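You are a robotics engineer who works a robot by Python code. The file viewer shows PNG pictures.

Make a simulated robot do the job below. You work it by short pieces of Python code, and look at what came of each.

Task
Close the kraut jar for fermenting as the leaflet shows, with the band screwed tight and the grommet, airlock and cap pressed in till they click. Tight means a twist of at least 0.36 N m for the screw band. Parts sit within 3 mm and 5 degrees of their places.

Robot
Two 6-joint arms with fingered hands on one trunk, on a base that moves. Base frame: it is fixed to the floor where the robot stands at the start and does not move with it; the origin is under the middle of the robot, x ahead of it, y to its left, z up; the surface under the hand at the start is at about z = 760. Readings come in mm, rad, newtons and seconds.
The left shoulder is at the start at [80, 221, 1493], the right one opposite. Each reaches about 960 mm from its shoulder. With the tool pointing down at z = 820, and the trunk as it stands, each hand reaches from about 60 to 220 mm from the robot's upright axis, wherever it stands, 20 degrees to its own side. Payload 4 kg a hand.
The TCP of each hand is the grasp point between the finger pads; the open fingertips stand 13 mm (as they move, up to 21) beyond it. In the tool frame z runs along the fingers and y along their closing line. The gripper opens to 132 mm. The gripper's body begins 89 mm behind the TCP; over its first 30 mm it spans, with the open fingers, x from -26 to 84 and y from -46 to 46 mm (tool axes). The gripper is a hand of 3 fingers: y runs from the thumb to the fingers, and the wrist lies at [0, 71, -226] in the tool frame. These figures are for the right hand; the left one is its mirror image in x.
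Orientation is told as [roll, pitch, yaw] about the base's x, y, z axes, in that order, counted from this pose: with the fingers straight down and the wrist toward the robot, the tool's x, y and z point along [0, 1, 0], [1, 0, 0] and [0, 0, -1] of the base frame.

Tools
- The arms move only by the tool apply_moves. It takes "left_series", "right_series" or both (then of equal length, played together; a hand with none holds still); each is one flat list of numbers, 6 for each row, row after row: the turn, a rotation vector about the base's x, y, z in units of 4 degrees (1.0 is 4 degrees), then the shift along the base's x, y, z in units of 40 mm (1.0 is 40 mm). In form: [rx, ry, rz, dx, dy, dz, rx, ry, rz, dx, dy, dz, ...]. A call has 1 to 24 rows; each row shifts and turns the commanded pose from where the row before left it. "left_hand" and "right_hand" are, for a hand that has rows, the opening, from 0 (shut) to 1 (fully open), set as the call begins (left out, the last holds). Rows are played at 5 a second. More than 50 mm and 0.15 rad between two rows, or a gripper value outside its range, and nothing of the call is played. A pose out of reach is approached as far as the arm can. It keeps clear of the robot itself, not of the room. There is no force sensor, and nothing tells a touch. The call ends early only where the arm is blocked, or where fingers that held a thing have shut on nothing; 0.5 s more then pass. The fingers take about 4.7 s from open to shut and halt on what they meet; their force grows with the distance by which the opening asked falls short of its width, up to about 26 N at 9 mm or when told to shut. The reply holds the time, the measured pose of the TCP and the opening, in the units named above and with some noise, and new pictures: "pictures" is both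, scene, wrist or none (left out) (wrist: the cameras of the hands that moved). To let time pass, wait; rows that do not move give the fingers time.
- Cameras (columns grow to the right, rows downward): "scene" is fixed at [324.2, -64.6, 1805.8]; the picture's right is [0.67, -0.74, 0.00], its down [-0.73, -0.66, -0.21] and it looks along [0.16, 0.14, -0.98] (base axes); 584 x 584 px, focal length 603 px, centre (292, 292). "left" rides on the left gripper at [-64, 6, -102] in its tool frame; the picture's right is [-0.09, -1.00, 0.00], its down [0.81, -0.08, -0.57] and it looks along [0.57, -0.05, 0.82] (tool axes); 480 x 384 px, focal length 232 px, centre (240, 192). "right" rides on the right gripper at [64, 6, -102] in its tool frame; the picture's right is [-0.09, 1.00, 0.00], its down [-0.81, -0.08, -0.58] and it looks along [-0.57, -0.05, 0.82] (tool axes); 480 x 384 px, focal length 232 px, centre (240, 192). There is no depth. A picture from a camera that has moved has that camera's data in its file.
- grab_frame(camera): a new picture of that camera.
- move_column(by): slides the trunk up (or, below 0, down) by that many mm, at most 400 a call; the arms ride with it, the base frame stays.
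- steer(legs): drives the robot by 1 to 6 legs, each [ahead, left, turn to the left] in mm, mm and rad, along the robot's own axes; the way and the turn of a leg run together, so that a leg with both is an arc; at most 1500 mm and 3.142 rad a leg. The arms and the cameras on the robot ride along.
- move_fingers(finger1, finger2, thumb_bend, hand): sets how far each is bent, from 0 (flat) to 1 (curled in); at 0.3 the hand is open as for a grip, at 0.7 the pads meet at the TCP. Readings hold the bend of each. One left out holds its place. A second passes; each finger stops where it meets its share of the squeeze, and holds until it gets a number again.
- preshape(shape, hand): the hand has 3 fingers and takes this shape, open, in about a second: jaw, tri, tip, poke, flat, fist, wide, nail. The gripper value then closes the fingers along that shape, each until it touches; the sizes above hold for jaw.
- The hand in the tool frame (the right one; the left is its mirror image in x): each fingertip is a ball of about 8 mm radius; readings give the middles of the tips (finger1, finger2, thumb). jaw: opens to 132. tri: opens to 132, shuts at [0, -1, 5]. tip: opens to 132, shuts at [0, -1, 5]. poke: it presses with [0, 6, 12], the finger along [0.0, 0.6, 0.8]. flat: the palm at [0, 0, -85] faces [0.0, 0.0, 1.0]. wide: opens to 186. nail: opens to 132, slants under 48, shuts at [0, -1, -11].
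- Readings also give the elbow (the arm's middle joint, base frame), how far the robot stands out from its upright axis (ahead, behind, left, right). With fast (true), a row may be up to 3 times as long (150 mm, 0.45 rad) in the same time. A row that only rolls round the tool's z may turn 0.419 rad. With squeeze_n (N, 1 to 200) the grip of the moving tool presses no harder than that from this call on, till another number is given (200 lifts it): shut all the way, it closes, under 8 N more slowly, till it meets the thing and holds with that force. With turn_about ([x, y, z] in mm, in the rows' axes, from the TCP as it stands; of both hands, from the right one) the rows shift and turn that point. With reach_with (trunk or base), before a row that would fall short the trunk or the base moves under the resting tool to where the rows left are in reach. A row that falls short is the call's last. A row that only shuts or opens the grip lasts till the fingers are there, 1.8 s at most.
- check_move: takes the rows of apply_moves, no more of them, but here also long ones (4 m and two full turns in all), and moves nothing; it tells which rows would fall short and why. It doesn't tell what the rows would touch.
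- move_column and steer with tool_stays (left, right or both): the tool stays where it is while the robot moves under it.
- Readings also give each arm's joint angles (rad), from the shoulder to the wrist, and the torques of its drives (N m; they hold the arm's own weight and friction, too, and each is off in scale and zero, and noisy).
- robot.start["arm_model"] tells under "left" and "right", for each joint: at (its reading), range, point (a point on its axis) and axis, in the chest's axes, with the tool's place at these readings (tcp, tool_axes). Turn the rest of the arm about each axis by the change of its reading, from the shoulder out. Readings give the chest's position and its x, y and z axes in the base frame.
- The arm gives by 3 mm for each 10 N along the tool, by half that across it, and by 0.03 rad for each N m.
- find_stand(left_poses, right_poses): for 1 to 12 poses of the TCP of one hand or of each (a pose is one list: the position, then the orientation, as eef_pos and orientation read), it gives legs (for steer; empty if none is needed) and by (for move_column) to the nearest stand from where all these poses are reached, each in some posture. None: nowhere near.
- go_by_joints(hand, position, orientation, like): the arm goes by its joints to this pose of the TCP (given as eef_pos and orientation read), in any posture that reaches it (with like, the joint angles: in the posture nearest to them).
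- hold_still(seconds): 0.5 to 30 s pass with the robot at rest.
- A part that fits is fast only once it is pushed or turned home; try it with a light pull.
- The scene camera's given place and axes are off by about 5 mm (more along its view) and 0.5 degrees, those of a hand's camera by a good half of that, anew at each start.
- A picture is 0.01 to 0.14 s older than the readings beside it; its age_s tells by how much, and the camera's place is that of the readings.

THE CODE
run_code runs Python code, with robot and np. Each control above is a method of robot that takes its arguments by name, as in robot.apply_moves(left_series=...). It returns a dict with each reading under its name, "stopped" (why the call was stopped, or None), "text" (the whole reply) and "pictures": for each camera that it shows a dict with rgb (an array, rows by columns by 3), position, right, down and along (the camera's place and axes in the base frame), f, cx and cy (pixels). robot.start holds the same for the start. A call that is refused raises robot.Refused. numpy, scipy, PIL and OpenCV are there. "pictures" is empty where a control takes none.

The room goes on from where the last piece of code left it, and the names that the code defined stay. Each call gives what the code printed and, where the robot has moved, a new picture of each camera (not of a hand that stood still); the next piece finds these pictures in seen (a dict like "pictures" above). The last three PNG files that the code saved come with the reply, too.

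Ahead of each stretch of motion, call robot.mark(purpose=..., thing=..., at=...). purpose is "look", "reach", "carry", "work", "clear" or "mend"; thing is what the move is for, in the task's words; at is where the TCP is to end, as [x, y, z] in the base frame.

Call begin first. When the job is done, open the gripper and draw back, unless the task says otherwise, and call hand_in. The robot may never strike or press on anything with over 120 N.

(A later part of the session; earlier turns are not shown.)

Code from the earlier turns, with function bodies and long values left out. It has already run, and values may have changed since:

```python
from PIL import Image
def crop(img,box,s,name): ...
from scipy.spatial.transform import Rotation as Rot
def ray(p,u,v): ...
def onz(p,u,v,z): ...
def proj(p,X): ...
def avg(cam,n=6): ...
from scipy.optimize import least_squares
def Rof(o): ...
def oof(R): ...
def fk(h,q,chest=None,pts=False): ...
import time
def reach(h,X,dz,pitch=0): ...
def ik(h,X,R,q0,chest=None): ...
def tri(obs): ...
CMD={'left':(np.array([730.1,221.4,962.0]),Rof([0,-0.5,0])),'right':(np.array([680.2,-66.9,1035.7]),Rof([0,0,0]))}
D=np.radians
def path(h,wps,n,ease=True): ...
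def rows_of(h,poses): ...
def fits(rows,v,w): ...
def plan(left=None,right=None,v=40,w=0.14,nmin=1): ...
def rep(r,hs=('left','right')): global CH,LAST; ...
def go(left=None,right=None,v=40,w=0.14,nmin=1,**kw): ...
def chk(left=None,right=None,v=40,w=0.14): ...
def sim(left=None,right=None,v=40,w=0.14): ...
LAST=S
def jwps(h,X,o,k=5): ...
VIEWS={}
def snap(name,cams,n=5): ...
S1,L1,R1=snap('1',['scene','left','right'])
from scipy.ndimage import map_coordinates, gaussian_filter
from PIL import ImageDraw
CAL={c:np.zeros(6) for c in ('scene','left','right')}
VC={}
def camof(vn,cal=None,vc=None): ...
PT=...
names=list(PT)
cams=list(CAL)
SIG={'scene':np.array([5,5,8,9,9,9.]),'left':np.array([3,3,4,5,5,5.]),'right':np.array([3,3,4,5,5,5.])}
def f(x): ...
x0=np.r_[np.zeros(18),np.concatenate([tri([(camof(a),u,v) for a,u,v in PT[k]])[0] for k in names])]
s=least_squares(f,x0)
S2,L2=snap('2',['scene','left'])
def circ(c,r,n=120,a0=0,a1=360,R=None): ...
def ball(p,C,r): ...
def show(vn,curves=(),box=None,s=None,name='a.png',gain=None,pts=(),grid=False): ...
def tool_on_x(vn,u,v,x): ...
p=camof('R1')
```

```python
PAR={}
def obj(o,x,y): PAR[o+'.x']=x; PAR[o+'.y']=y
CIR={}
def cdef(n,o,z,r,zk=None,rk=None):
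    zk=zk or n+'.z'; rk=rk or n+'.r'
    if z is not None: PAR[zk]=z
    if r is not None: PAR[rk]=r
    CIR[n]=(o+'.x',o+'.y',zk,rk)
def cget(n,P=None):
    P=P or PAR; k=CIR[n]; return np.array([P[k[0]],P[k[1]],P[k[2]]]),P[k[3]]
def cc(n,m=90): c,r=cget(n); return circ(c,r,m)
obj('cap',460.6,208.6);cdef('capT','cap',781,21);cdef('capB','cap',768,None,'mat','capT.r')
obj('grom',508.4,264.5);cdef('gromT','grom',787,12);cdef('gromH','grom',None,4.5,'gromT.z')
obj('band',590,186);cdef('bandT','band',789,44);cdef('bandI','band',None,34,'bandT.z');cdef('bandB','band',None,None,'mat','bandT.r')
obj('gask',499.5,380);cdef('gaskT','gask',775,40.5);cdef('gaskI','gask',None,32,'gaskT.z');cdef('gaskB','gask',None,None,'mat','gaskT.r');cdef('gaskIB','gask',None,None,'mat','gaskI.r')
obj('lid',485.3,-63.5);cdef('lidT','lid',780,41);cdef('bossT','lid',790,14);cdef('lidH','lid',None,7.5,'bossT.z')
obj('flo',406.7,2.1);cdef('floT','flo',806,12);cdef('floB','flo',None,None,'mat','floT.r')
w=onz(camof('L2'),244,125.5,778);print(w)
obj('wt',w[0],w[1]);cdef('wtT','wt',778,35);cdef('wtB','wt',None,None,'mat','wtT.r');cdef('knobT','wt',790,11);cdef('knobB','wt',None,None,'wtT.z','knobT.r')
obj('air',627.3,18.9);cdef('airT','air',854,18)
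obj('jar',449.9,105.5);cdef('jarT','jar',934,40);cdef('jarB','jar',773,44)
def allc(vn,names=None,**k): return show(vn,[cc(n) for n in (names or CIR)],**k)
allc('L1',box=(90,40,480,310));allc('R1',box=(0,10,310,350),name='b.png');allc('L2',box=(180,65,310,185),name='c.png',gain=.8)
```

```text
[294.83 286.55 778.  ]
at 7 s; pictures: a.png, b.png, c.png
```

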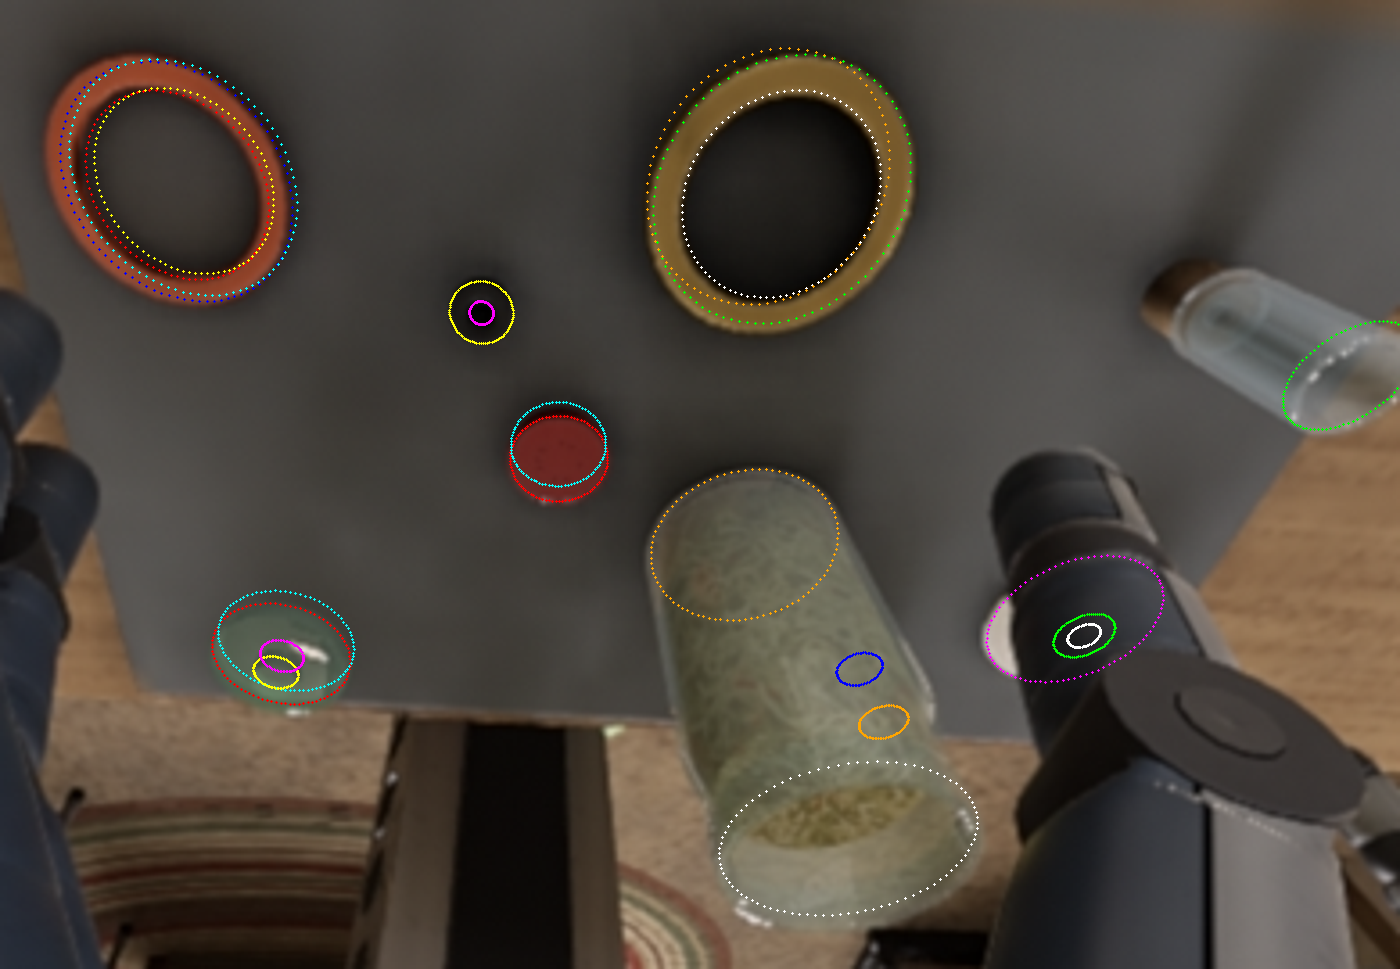

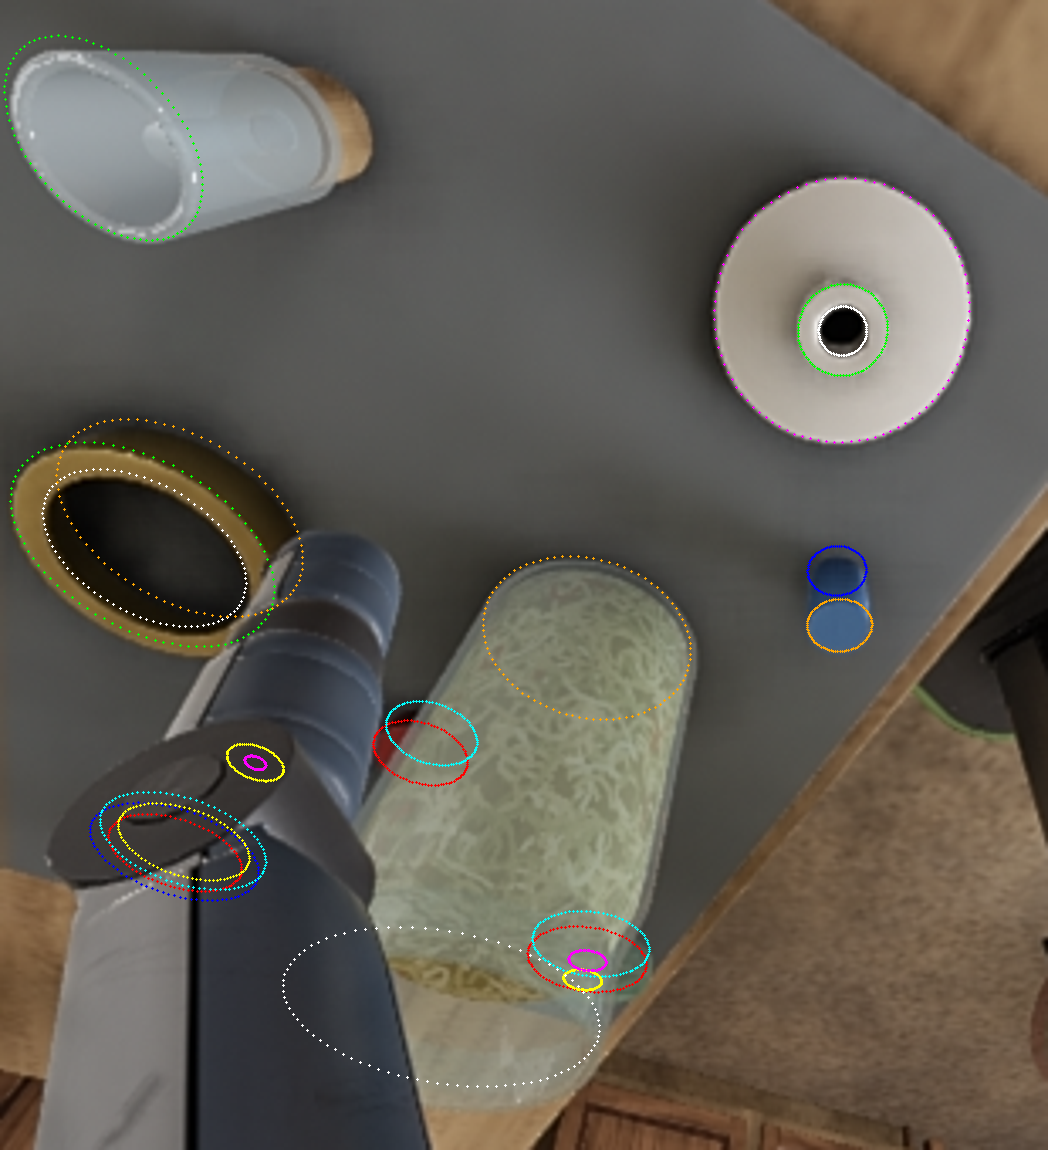

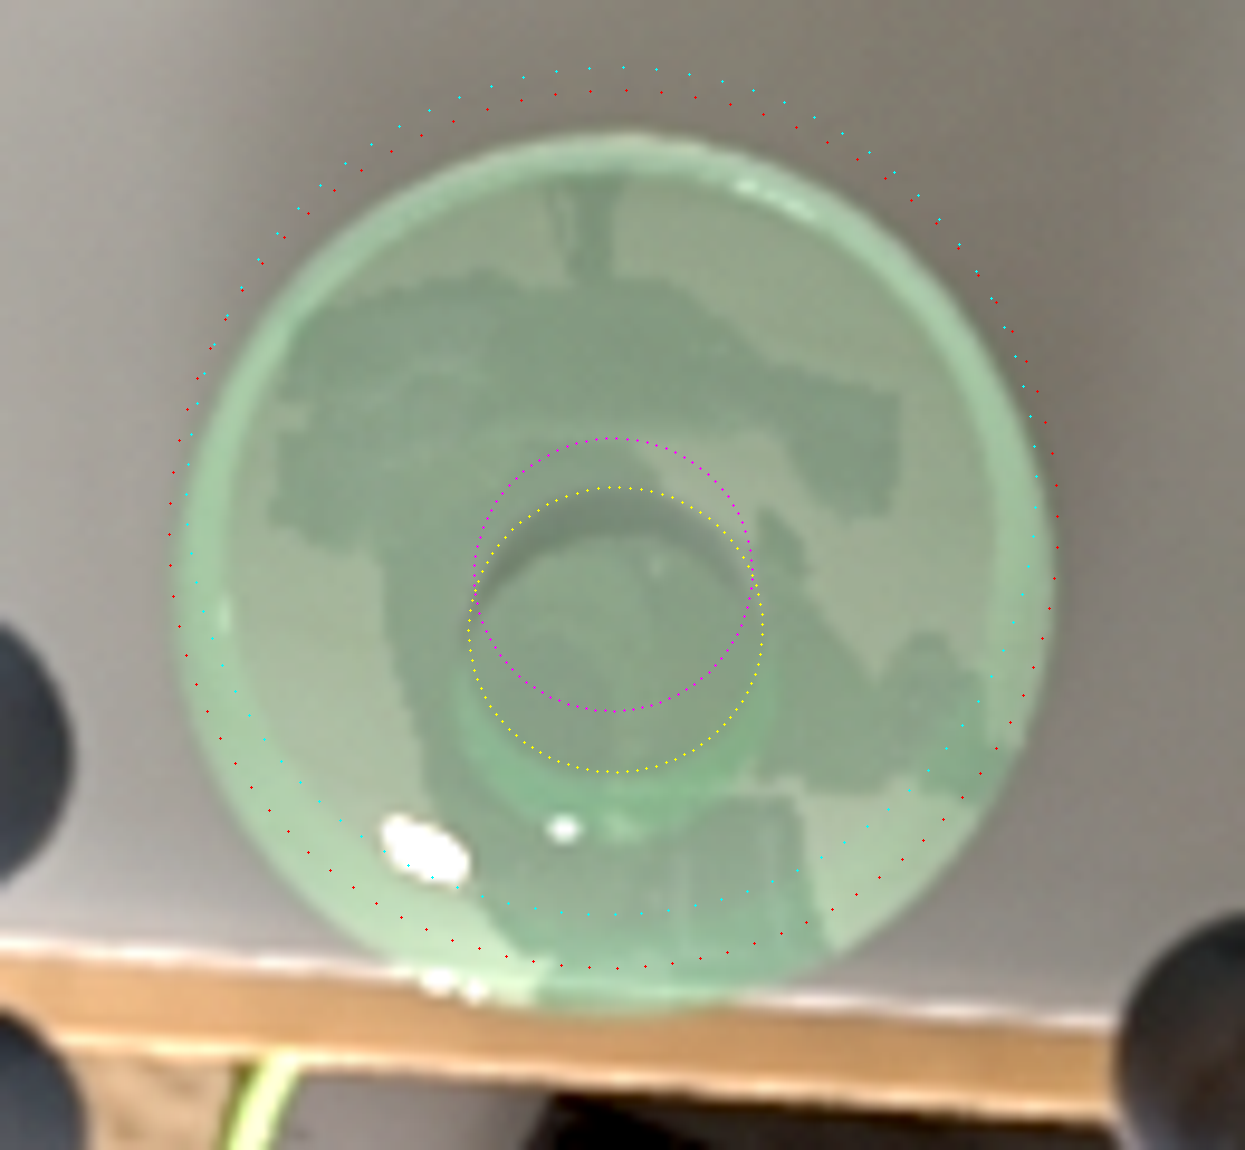

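```python
def edges(vn,c,r,mode='all',win=3,n=48,excl=None,R=None,thr=3,sign=0,feat=None):
    p=camof(vn); img=p['rgb'].astype(float)
    if feat is not None: img=feat(img)[...,None]
    a=np.linspace(0,2*np.pi,n,endpoint=False); dirs=np.c_[np.cos(a),np.sin(a),0*a]
    if R is not None: dirs=dirs@R.T
    P=c+r*dirs; view=P-p['position']; view[:,2]=0; view/=np.linalg.norm(view,axis=1)[:,None]
    fac=(view*dirs).sum(1)
    sel={'all':fac>-2,'far':fac>0.12,'near':fac<-0.25}[mode]
    U=proj(p,P); T=proj(p,P+0.1*np.cross([0,0,1],dirs))-U; N=np.c_[T[:,1],-T[:,0]]; N/=np.linalg.norm(N,axis=1)[:,None]
    N*=np.sign(((proj(p,P+.1*dirs)-U)*N).sum(1))[:,None]
    ts=np.arange(-win-.75,win+.76,.125); out=[]
    for u,nn,ok in zip(U,N,sel):
        if not ok or (excl and excl(*u)): continue
        if u[0]<3 or u[1]<3 or u[0]>img.shape[1]-3 or u[1]>img.shape[0]-3: continue
        pr=0
        for k in (-.7,0,.7):
            q=u+ts[:,None]*nn+k*np.array([nn[1],-nn[0]])-.5
            pr=pr+np.stack([map_coordinates(img[...,j],[q[:,1],q[:,0]],order=1,mode='nearest') for j in range(img.shape[2])],1)/3
        g=gaussian_filter(pr,(4,0),order=(1,0),mode='nearest')*8
        m=np.linalg.norm(g,axis=1)
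        if sign: m=m*(np.sign(g.sum(1))==sign)
        i=np.argmax(m[6:-6])+6
        if i in (6,len(m)-7) or m[i]<thr: continue
        out.append(u+ts[i]*nn)
    return np.array(out).reshape(-1,2)
def cres(p,c,r,E,R=None):
    M=np.array([p['right'],p['down'],p['along']]); K=np.array([[p['f'],0,p['cx']],[0,p['f'],p['cy']],[0,0,1]])
    R=np.eye(3) if R is None else R
    Hm=K@M@np.array([R[:,0]*r,R[:,1]*r,c-p['position']]).T; Hi=np.linalg.inv(Hm)
    h=np.c_[E,np.ones(len(E))]@Hi.T; w=h[:,:2]/h[:,2:]; rho=np.linalg.norm(w,axis=1)
    g=((w/rho[:,None])@Hi[:2,:2]-rho[:,None]*Hi[2,:2])/h[:,2:]
    return (rho-1)/np.linalg.norm(g,axis=1)
OBS={}
def ob(vn,*specs,**k):
    for s_ in specs:
        n,_,m=s_.partition(':'); OBS[(vn,n)]=dict(mode=m or 'all',**k)
ob('S1','capT:far','gromT:far','bandT:far','bandI','gaskT:far','gaskB:near','gaskI:near','wtT:far','wtB:near','floT:far','airT:far','jarT:far',excl=lambda u,v:(230<u<243 and 255<v<270))
ob('S1','gromH',win=1.2)
ob('S0','lidT','capB:near',excl=lambda u,v:(230<u<243 and 255<v<270))
ob('L1','capT','gromT:far','bandT','bandI','gaskT','gaskI:near','wtB:near','wtT:far','airT:far','jarT:far')
ob('L1','gromH','knobT:near','knobB:near',win=1.5)
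ob('L2','wtT:far','wtB:near'); ob('L2','knobT:near','knobB:near',win=2,thr=1.5)
ob('R0','lidT','floT','floB:near','airT:far');ob('R0','lidH:near',win=1.5)
ob('R1','lidT','floT','floB:near','airT:far');ob('R1','lidH:near','bossT',win=1.5)
ob('R1','bandT','bandI','jarT:far',excl=lambda u,v:(u>62+(205-v)*.6 and v<220) or (v>300 and u<132))
TIPOBS=[('L2',0,171.6,143.5),('L2',1,175,183.5),('L2',2,313.5,176.3)]
PT={k:PT[k] for k in ('mc','mc2')}
PAR.update({'mc.x':414,'mc.y':-155,'mc.z':770,'mc2.x':228.5,'mc2.y':350,'mc2.z':768})
MIR=[((30,188),(457.5,189.7),-24),((62,138.3),(423,140),-22),((432.7,240.7),(51.3,243.3),-12)]
obj('wt',291.5,285);obj('gask',500.5,383);obj('band',588,185.5);obj('jar',447.5,104);PAR['airT.r']=17
def extract(keys=None,win=3):
    for (vn,n),o in OBS.items():
        if keys and not keys(vn,n): continue
        if o.get('manual'): continue
        c,r=cget(n); kw={k:v for k,v in o.items() if k not in('E','sig')}; kw.setdefault('win',win); o['E']=edges(vn,c,r,**kw)
def ba(verbose=True):
    vs=sorted({vn for vn,n in OBS if vn[0]!='S'})
    keys=sorted({k for (vn,n) in OBS for k in CIR[n]}|{k+'.'+a for k in PT for a in 'xyz'})
    x0=np.r_[np.concatenate([CAL[c] for c in cams]),np.concatenate([VC.get(v,np.zeros(6)) for v in vs]),[PAR[k] for k in keys]]
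    o1=18+6*len(vs); allv={vn for vn,n in OBS}|{a for o in PT.values() for a,_,_ in o}
    def un(x): return {c:x[6*i:6*i+6] for i,c in enumerate(cams)},{v:x[18+6*i:24+6*i] for i,v in enumerate(vs)},{**PAR,**dict(zip(keys,x[o1:]))}
    def f(x,det=False):
        cal,vc,P=un(x); cm={v:camof(v,cal,vc) for v in allv}
        res=[cal[c]/SIG[c] for c in cams]+[vc[v]/np.array([.4,.4,.4,2,2,2]) for v in vs]+[(x[o1:]-x0[o1:])/20]; dd={}
        for (vn,n),o in OBS.items():
            if len(o['E'])==0: continue
            e=cres(cm[vn],*cget(n,P),o['E']); dd[(vn,n)]=e
            e=np.sign(e)*np.sqrt(np.log1p((e/.5)**2))*.5
            res.append(e/o.get('sig',.8))
        for k in PT:
            for a,u,v in PT[k]: res.append((proj(cm[a],[P[k+'.'+t] for t in 'xyz'])-[u,v])/.8)
        for vn,i,u,v in TIPOBS:
            p=camof(vn,cal,{}); e=proj(p,p['X']+p['R']@p['tips'][i])-[u,v]; res.append(e/.8); dd[(vn,'tip%d'%i)]=e
        pl=camof('L1',cal,{});pr=camof('R1',cal,{})
        for a,b,xx in MIR:
            o,d=ray(pl,*a); o=pl['R'].T@(o-pl['X']); d=pl['R'].T@d; t=(o+d*(xx-o[0])/d[0])*[-1,1,1]
            e=proj(pr,pr['X']+pr['R']@t)-b; res.append(e/1.5); dd[('mir',xx)]=e
        return dd if det else np.concatenate(res)
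    s=least_squares(f,x0,max_nfev=15)
    cal,vc,P=un(s.x); CAL.update(cal); VC.update(vc); PAR.update(P)
    if verbose:
        sd=np.sqrt(np.diag(np.linalg.inv(s.jac.T@s.jac)))
        for c in cams: print(c,CAL[c])
        print({v:VC[v].round(1).tolist() for v in vs})
        print(', '.join('%s=%.1f(%.1f)'%(k,PAR[k],d) for k,d in zip(keys,sd[o1:])))
        print('; '.join('%s/%s n%d %.2f/%.2f'%(k[0],k[1],len(e),np.median(e),np.std(e)) for k,e in f(s.x,True).items() if verbose>1 or np.std(e)>.5 or abs(np.median(e))>.4))
t=time.time()
extract(win=4);ba(False);extract(win=2.5);ba(False);extract(win=1.8);ba(2);print(time.time()-t)
def allc(vn,names=None,**k):
    E=[o['E'] for (a,n),o in OBS.items() if a==vn and 'E' in o]
    return show(vn,[cc(n) for n in (names or CIR)],pts=np.concatenate(E) if E else (),**k)
allc('L1',box=(90,40,480,310));allc('S1',box=(100,150,400,380),name='b.png');allc('L2',box=(180,65,310,185),name='c.png',gain=.8)
```

```text
scene [ 2.12  0.61 -1.09 -3.22  1.38  1.08]
left [-1.72  1.99  2.68 -0.38 -0.17  2.75]
right [ 0.45  1.37  3.32  0.89 -7.81 -1.92]
{'L1': [0.0, 0.0, 0.2, -0.4, -0.1, 0.2], 'L2': [-0.0, 0.0, 0.0, 0.2, -0.1, -0.0], 'R0': [0.2, 0.1, -0.0, -0.4, -0.2, -0.1], 'R1': [-0.1, 0.1, -0.0, 0.0, -0.9, -0.2]}
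air.x=625.2(0.5), air.y=17.9(0.5), airT.r=16.9(0.2), airT.z=856.3(1.0), band.x=587.8(0.5), band.y=185.8(0.4), bandI.r=34.4(0.1), bandT.r=45.1(0.1), bandT.z=790.8(1.0), bossT.r=14.0(0.1), bossT.z=789.0(1.2), cap.x=460.0(0.6), cap.y=208.5(0.5), capT.r=21.1(0.2), capT.z=782.2(1.2), flo.x=406.2(0.6), flo.y=2.3(0.5), floT.r=11.5(0.1), floT.z=805.4(1.0), gask.x=499.5(0.7), gask.y=381.8(0.7), gaskI.r=32.6(0.3), gaskT.r=41.2(0.2), gaskT.z=778.6(1.4), grom.x=507.4(0.5), grom.y=264.3(0.5), gromH.r=4.8(0.1), gromT.r=11.8(0.3), gromT.z=786.3(1.1), jar.x=447.6(0.7), jar.y=104.4(0.6), jarT.r=41.3(0.5), jarT.z=938.2(1.0), knobT.r=11.5(0.2), knobT.z=793.4(1.2), lid.x=484.7(0.6), lid.y=-63.8(0.5), lidH.r=7.5(0.2), lidT.r=41.2(0.1), lidT.z=778.9(1.2), mat=773.2(1.0), mc.x=412.8(1.3), mc.y=-155.1(1.0), mc.z=768.7(2.5), mc2.x=227.2(1.7), mc2.y=350.1(1.4), mc2.z=765.6(2.7), wt.x=291.8(0.7), wt.y=285.2(0.5), wtT.r=34.3(0.2), wtT.z=781.8(1.2)
S1/capT n24 -0.16/0.17; S1/gromT n23 0.22/0.15; S1/bandT n24 -0.16/0.12; S1/bandI n48 0.08/0.11; S1/gaskT n23 -0.03/0.10; S1/gaskB n19 -0.71/0.31; S1/gaskI n19 0.06/0.11; S1/wtT n23 -0.05/0.42; S1/wtB n19 -0.03/0.14; S1/floT n24 -0.04/0.14; S1/airT n23 0.07/0.13; S1/jarT n21 -0.03/0.22; S1/gromH n48 -0.06/0.12; S0/lidT n48 0.07/0.15; S0/capB n10 -0.62/0.47; L1/capT n48 0.09/0.16; L1/gromT n23 -0.17/0.19; L1/bandT n48 0.08/0.19; L1/bandI n48 -0.17/0.10; L1/gaskT n48 0.08/0.16; L1/gaskI n17 -0.05/0.06; L1/wtB n14 0.04/0.13; L1/wtT n21 -0.09/0.74; L1/airT n11 -0.06/0.47; L1/jarT n22 0.13/0.74; L1/gromH n48 0.01/0.18; L1/knobT n19 -0.13/0.17; L1/knobB n15 0.11/0.61; L2/wtT n29 0.06/0.38; L2/wtB n12 0.06/0.15; L2/knobT n15 0.27/0.60; L2/knobB n17 -0.12/0.26; R0/lidT n48 0.06/0.15; R0/floT n41 -0.06/0.26; R0/floB n19 0.31/0.26; R0/airT n12 0.41/0.45; R0/lidH n19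 -0.13/0.13; R1/lidT n48 -0.05/0.13; R1/floT n47 0.09/0.35; R1/floB n19 -0.28/0.49; R1/airT n24 0.01/0.35; R1/lidH n18 0.05/0.21; R1/bossT n48 -0.01/0.28; R1/bandT n37 -0.05/0.29; R1/bandI n43 0.07/0.12; R1/jarT n11 -0.53/0.77; L2/tip0 n2 -0.41/0.30; L2/tip1 n2 0.14/0.15; L2/tip2 n2 0.19/0.16; mir/-24 n2 -0.12/0.37; mir/-22 n2 -0.35/0.54; mir/-12 n2 -0.28/0.27
9.574227333068848
at 7 s; pictures: a.png, b.png, c.png
```

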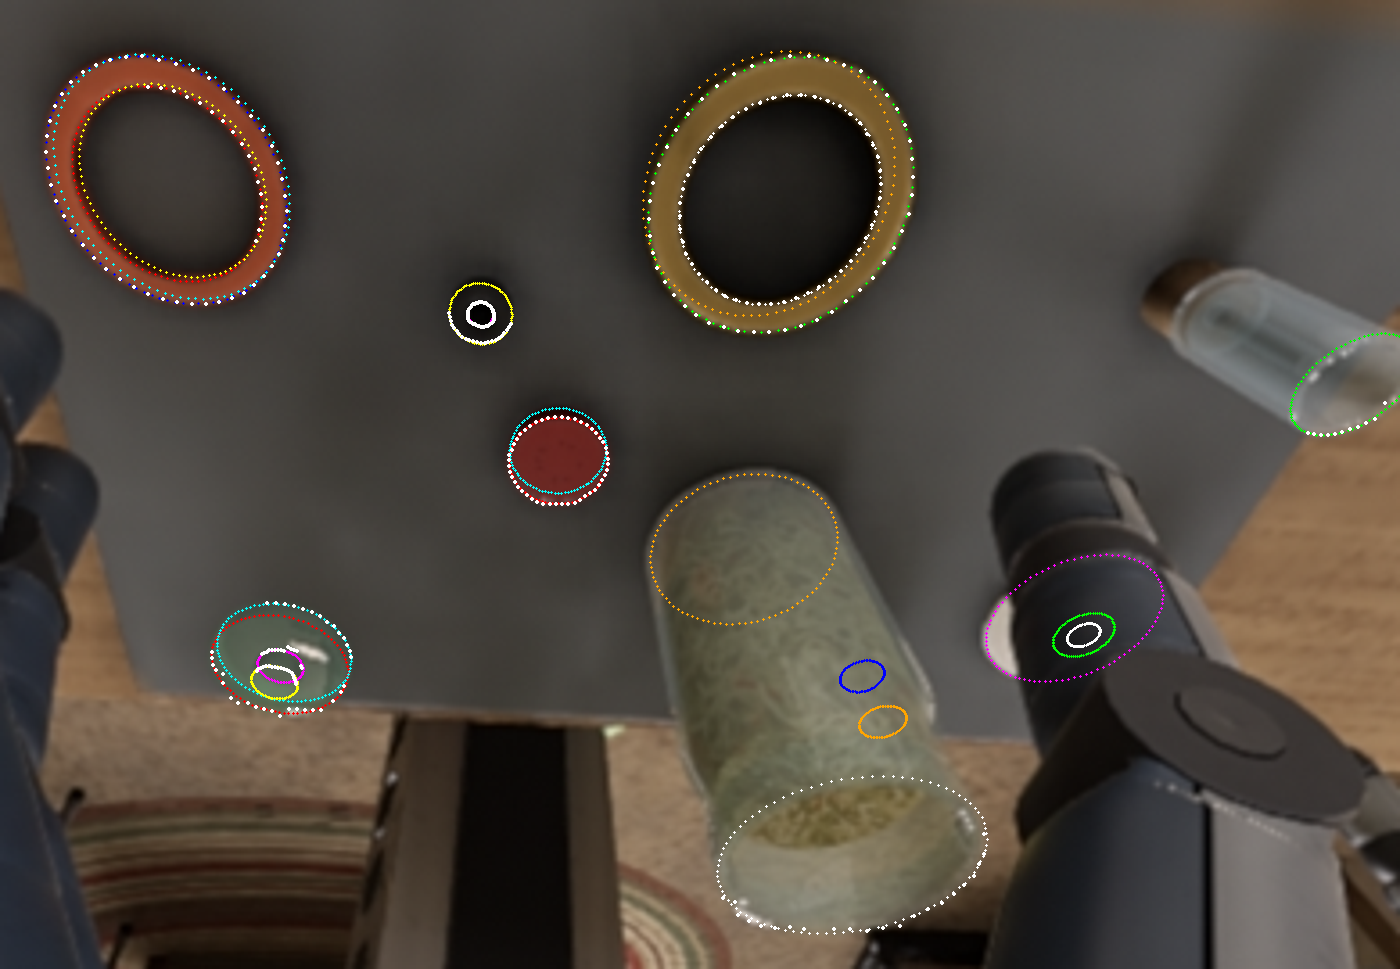

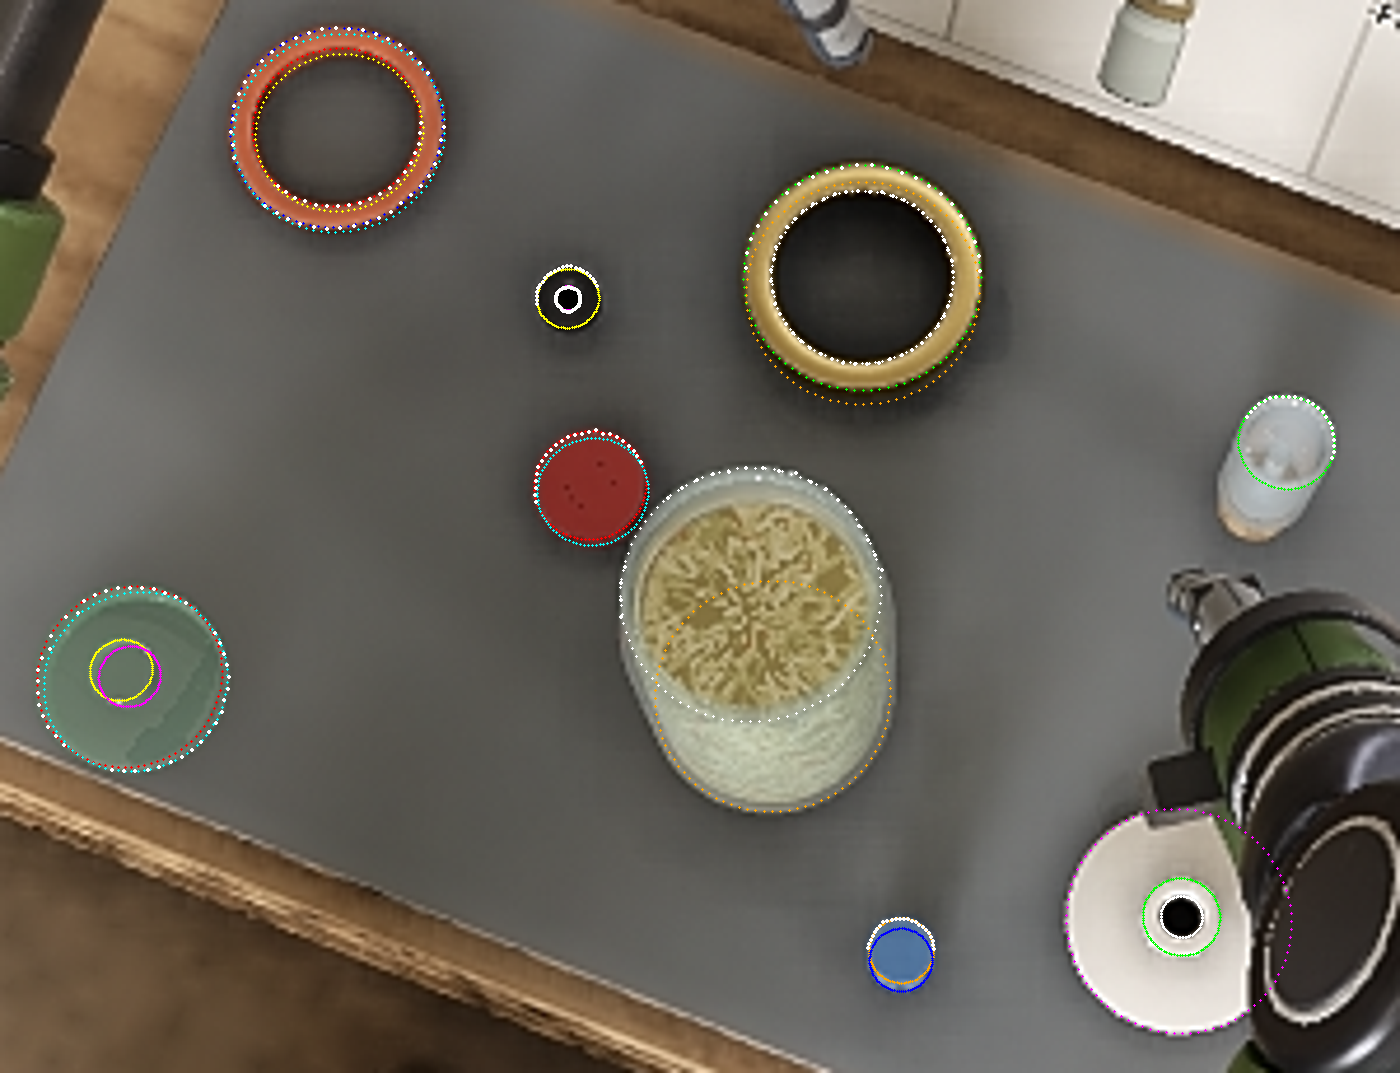

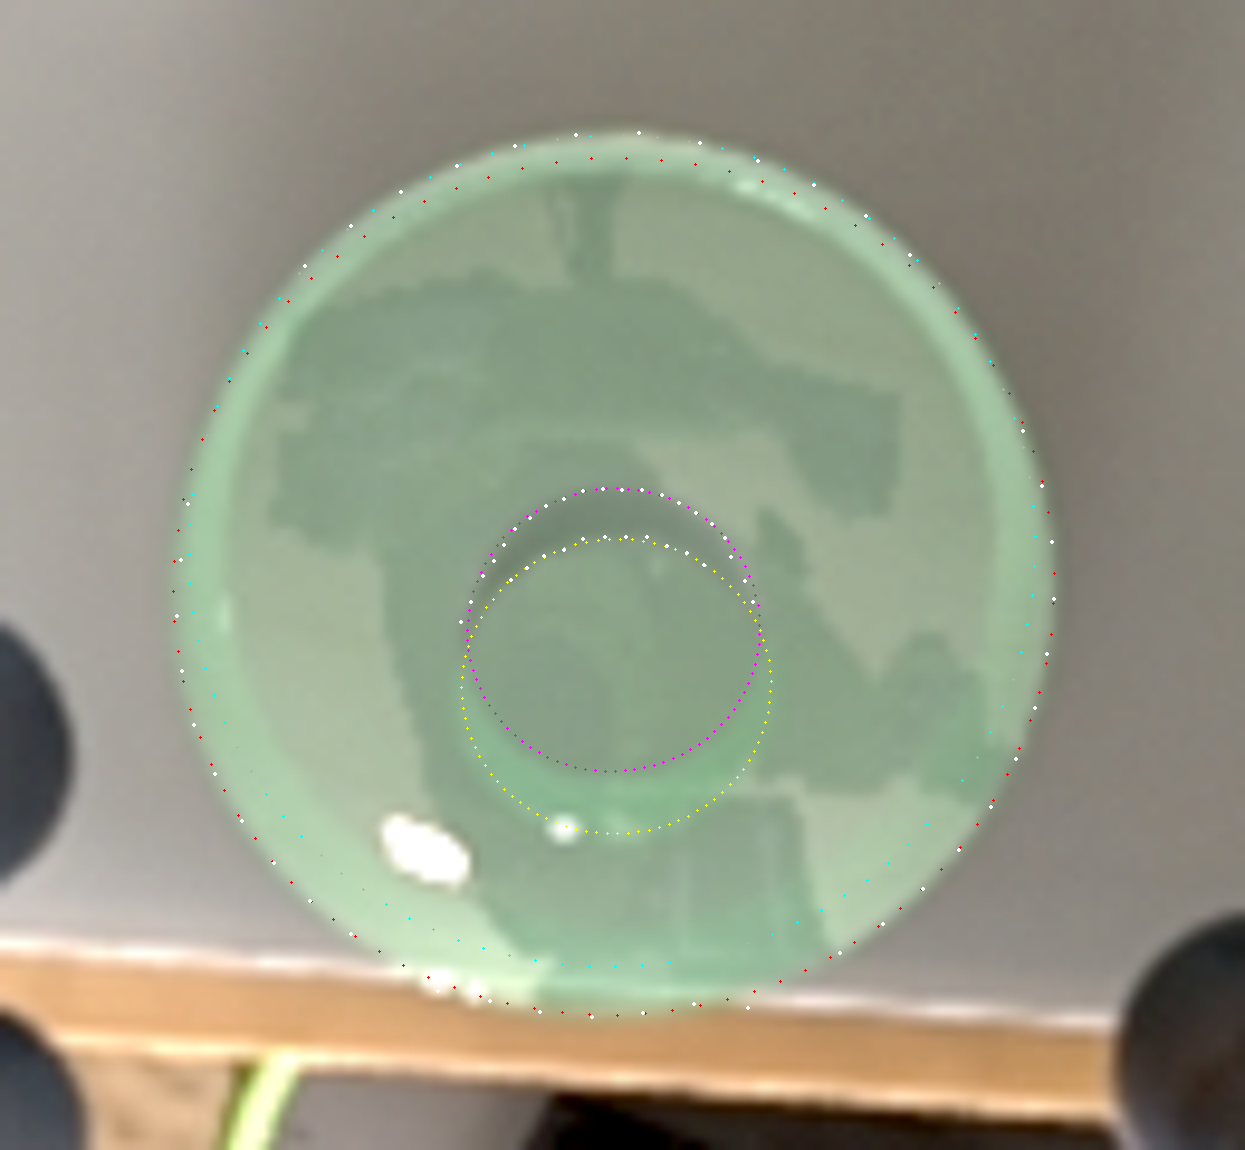

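```python
J=np.array([PAR['jar.x'],PAR['jar.y']])
cs=[circ([*J,938.5],41,150),circ([*J,938.5],37,150),circ([*J,908],37,150),circ([*J,900],37,150)]
show('L1',cs,box=(270,225,375,310),gain=1,grid=True)
show('R1',cs,box=(100,255,205,350),gain=1,grid=True,name='b.png')
show('S2',cs,box=(225,242,300,330),gain=1,grid=True,name='c.png')
```

```text
at 7 s; pictures: a.png, b.png, c.png
```

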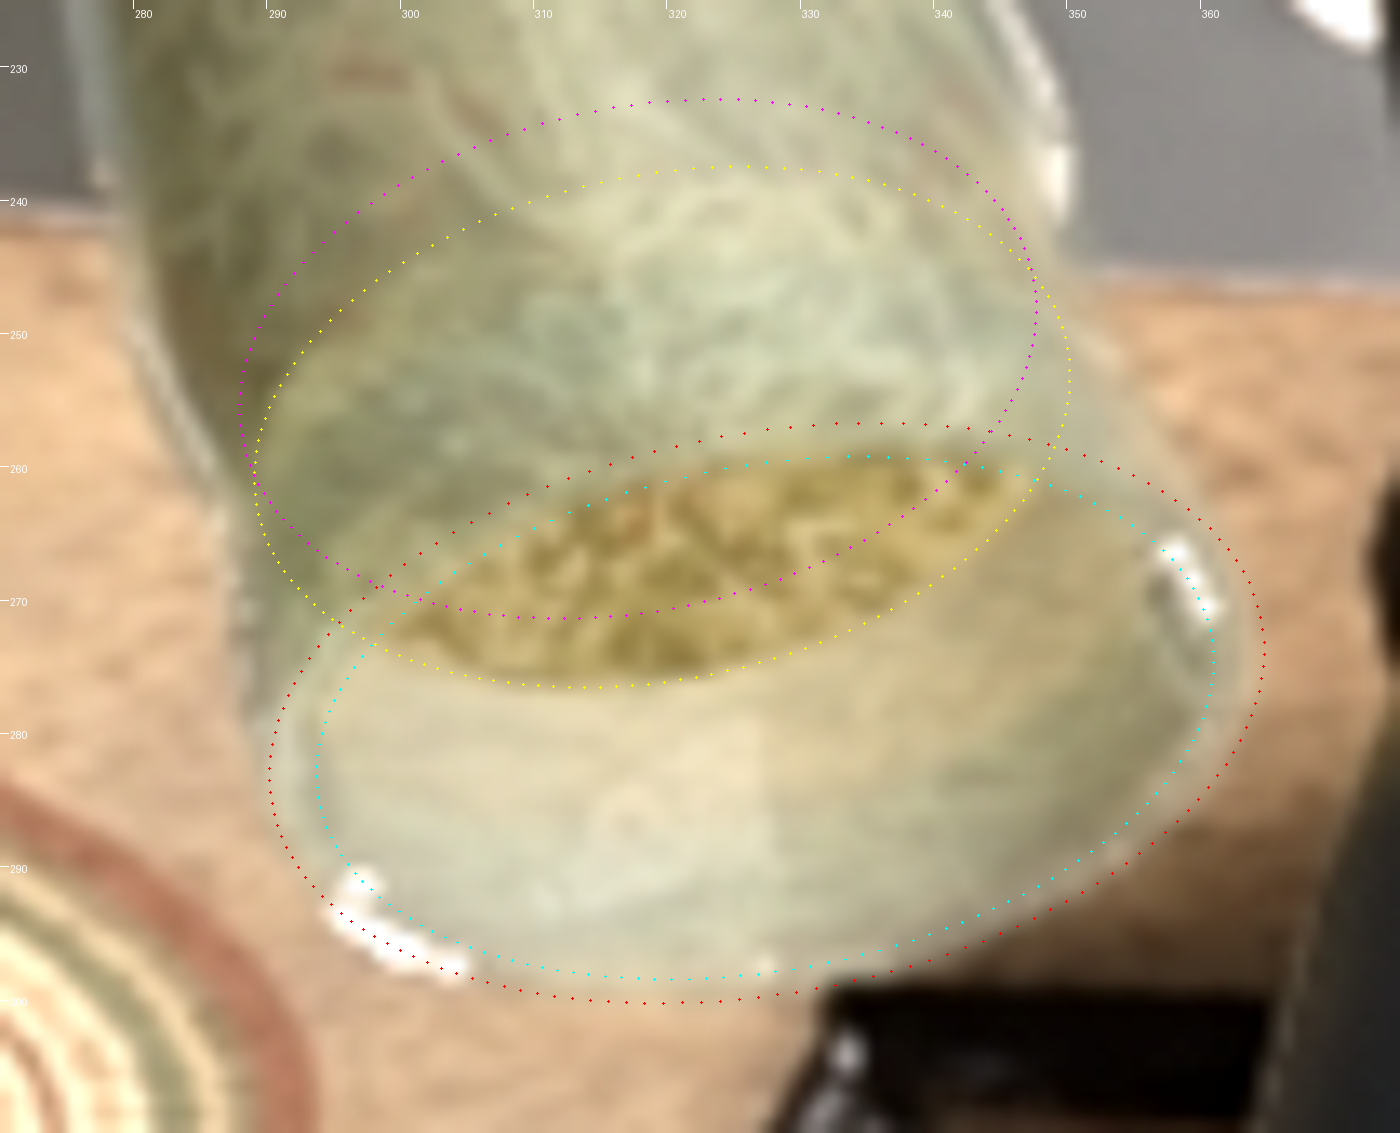

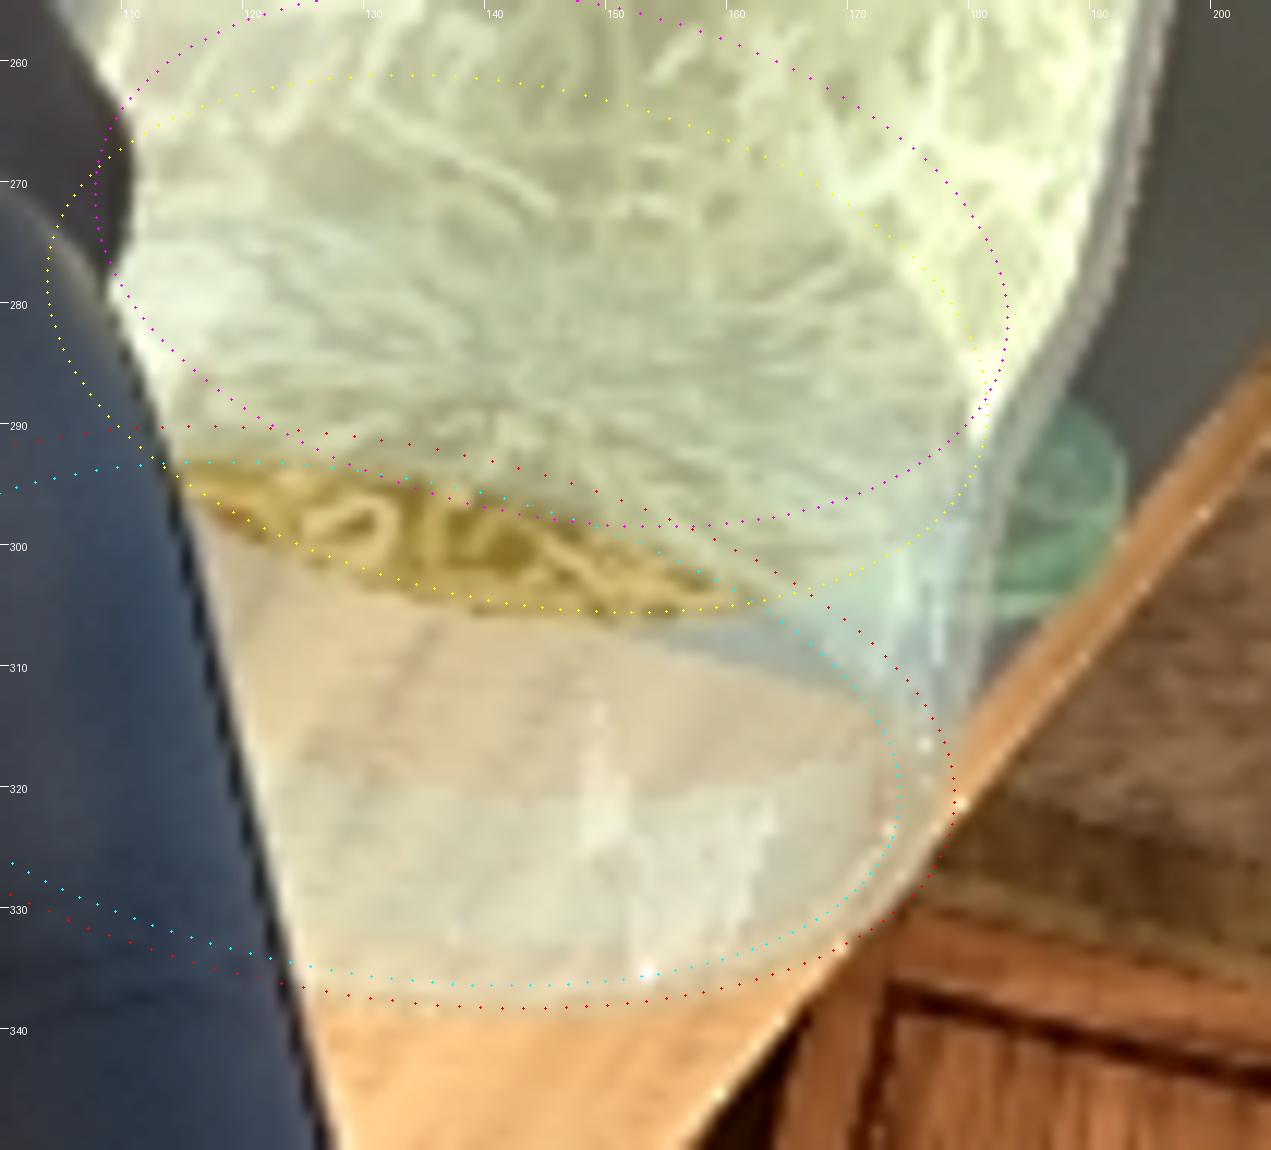

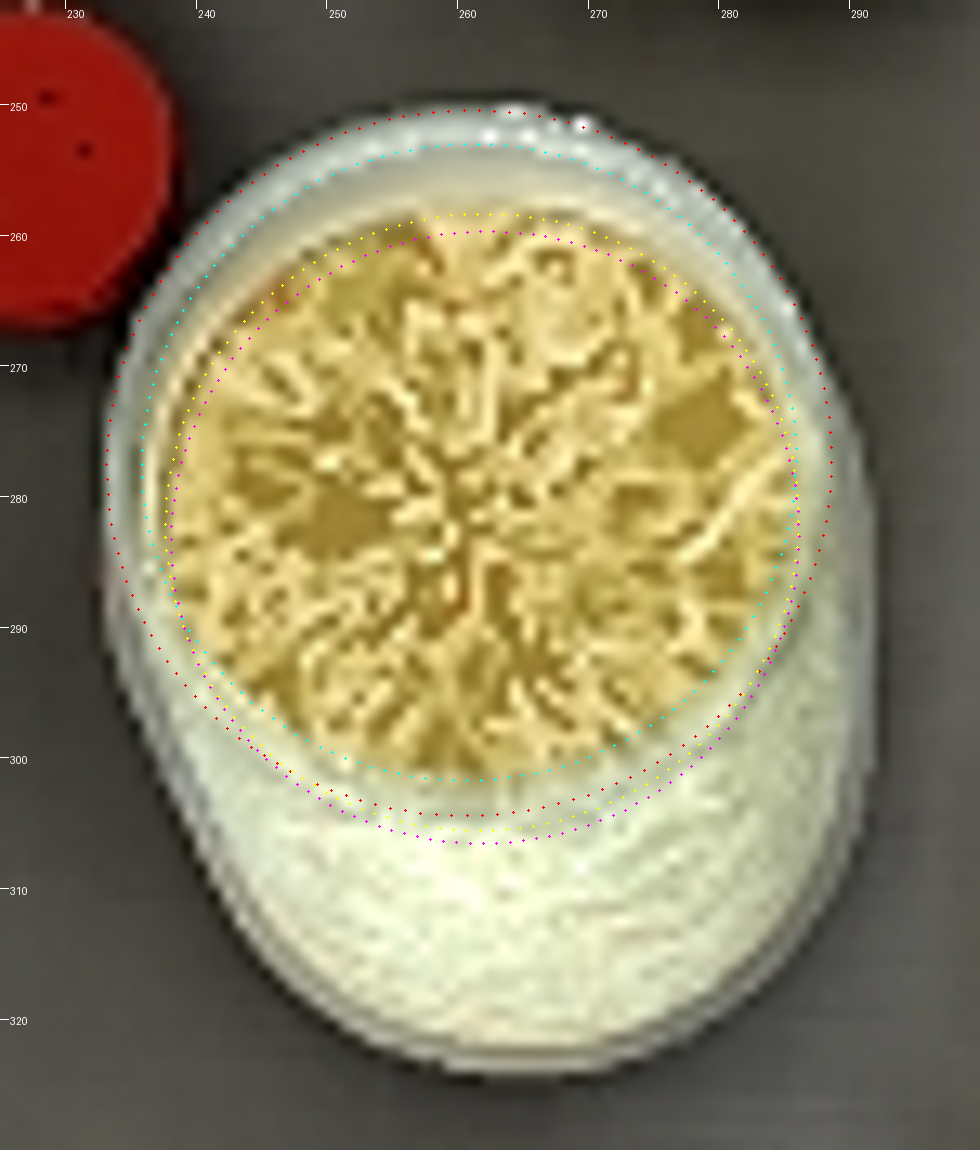

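```python
ERR={'left':np.array([-1.9,-1.0,0.1]),'right':np.array([-3.8,0,0.])}
def at(h,X): return np.array(X,float)-ERR[h]
def upd(h,a=.7): ERR[h]=(1-a)*ERR[h]+a*(np.array(LAST[h+'_eef_pos'])-CMD[h][0])
def grip(h,val,n=1,**kw):
    r=robot.apply_moves(**{h+'_series':[0.]*6*n,h+'_hand':val},**kw); rep(r,[h]); return r
YL=(0,0,110); RL=Rof(D(YL))
T=np.array([PAR['wt.x'],PAR['wt.y'],795.8])-RL@[0,1.9,0]
robot.mark(purpose='reach',thing='glass weight',at=T.tolist())
r=go(left=[(at('left',T+[0,0,15]),YL),(at('left',T),YL)],v=16,left_hand=0.3)
L3,=snap('3',['left'])
show('L3',[cc(n) for n in('wtT','wtB','knobT','knobB')],box=(150,85,330,240),gain=.8,grid=True)
```

```text
t 9.4 stopped None chest [2.2, 0.1, 1492.4]
left pos [290.9, 282.6, 795.9] err [-3.45 -1.79  0.2 ] ori [  0.23  -0.06 109.95] w 39.6 
   tips [[-11.7, 27.6, 5.3], [11.7, 27.7, 5.2], [-0.5, -27.7, 3.5]] bend [0.58, 0.58, 0.58] 
   q [0.604, -0.372, 0.0, 1.733, 0.67, -1.573, 1.244] tau [0.72, -4.53, 0.06, 3.21, 0.26, -0.35, 0.06]
at 9 s; pictures: scene, left, a.png
```

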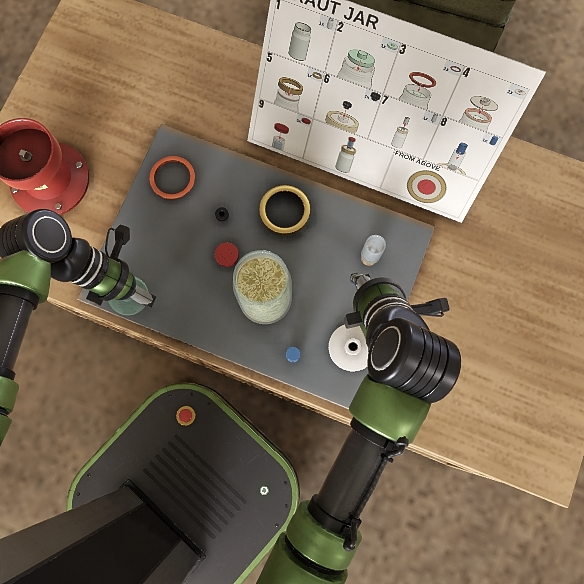

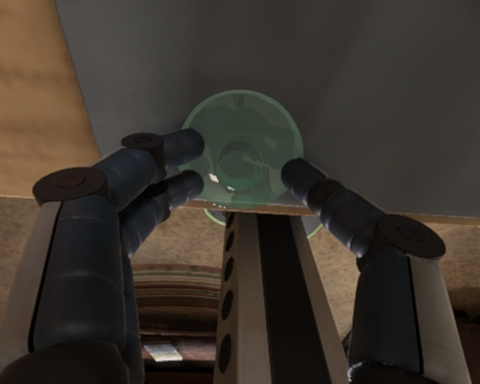

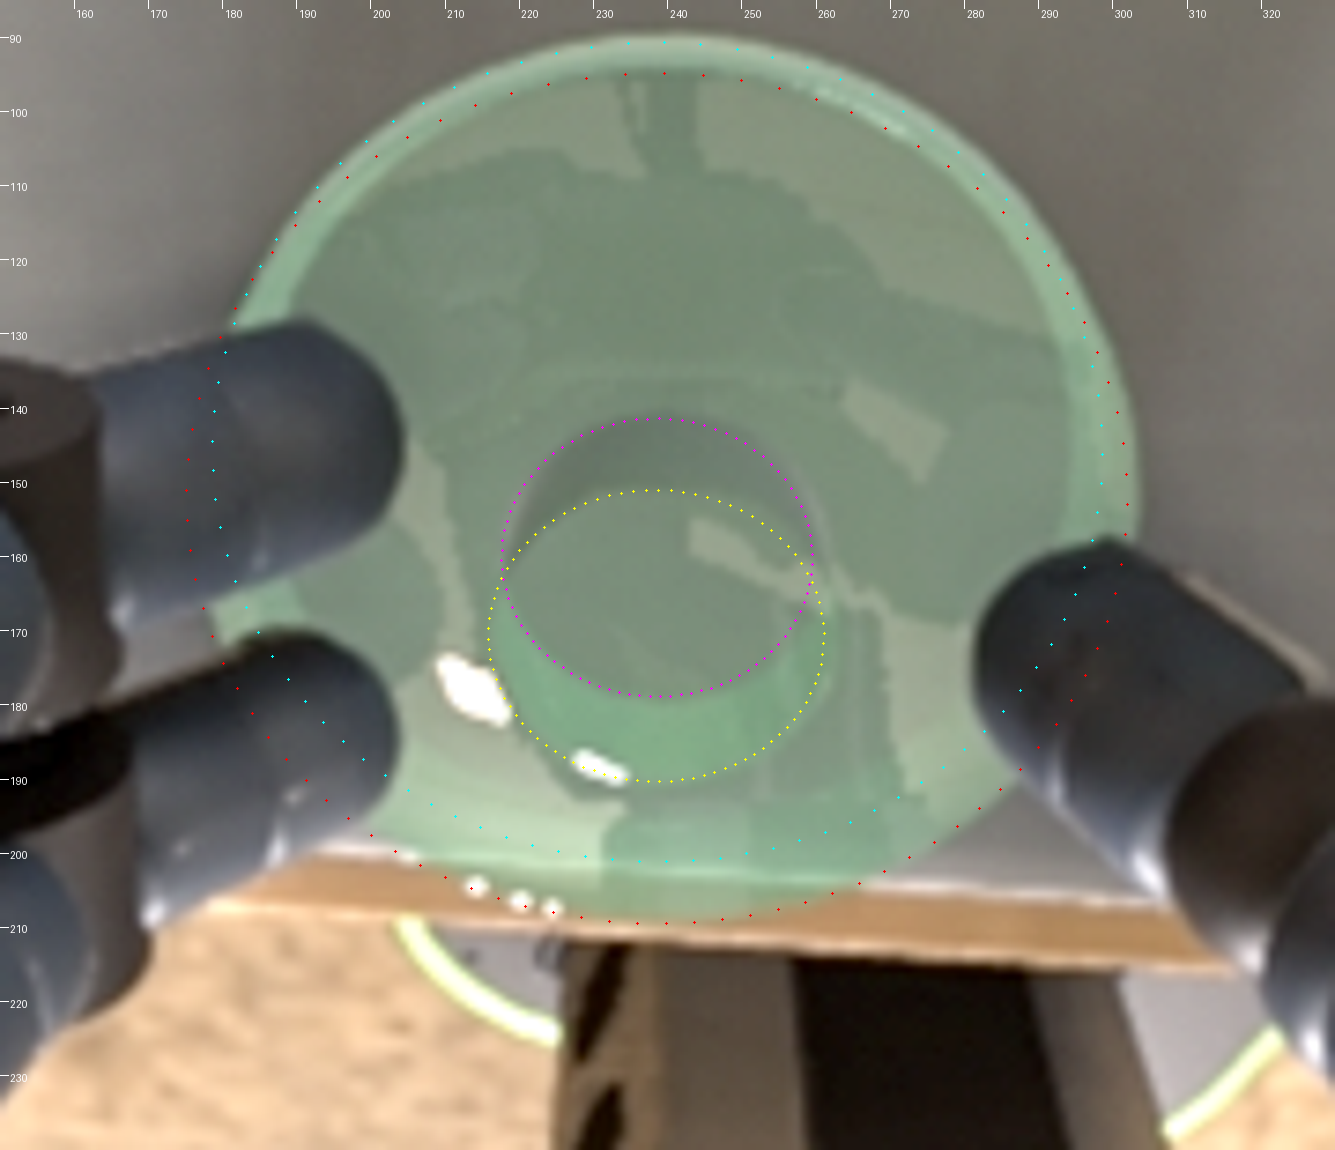

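```python
upd('left')
r=go(left=[(at('left',T),YL)],nmin=5,left_hand=0.0,squeeze_n=14)
L4,=snap('4',['left'])
show('L4',[cc(n) for n in('wtT','wtB','knobT','knobB')],box=(110,85,370,260),gain=.8,grid=True)
```

```text
t 11.9 stopped None chest [2.4, 0.2, 1492.3]
left pos [293.4, 283.8, 795.7] err [-2.04 -1.14  0.07] ori [  0.29  -0.06 109.95] w 17.4 
   tips [[-12.1, 14.7, 4.6], [11.9, 16.5, 5.2], [0.3, -16.0, 3.2]] bend [0.66, 0.65, 0.65] 
   q [0.606, -0.367, 0.0, 1.731, 0.67, -1.576, 1.244] tau [1.48, -3.86, -0.73, 4.71, 0.49, -0.47, 0.1]
at 12 s; pictures: scene, left, a.png
```

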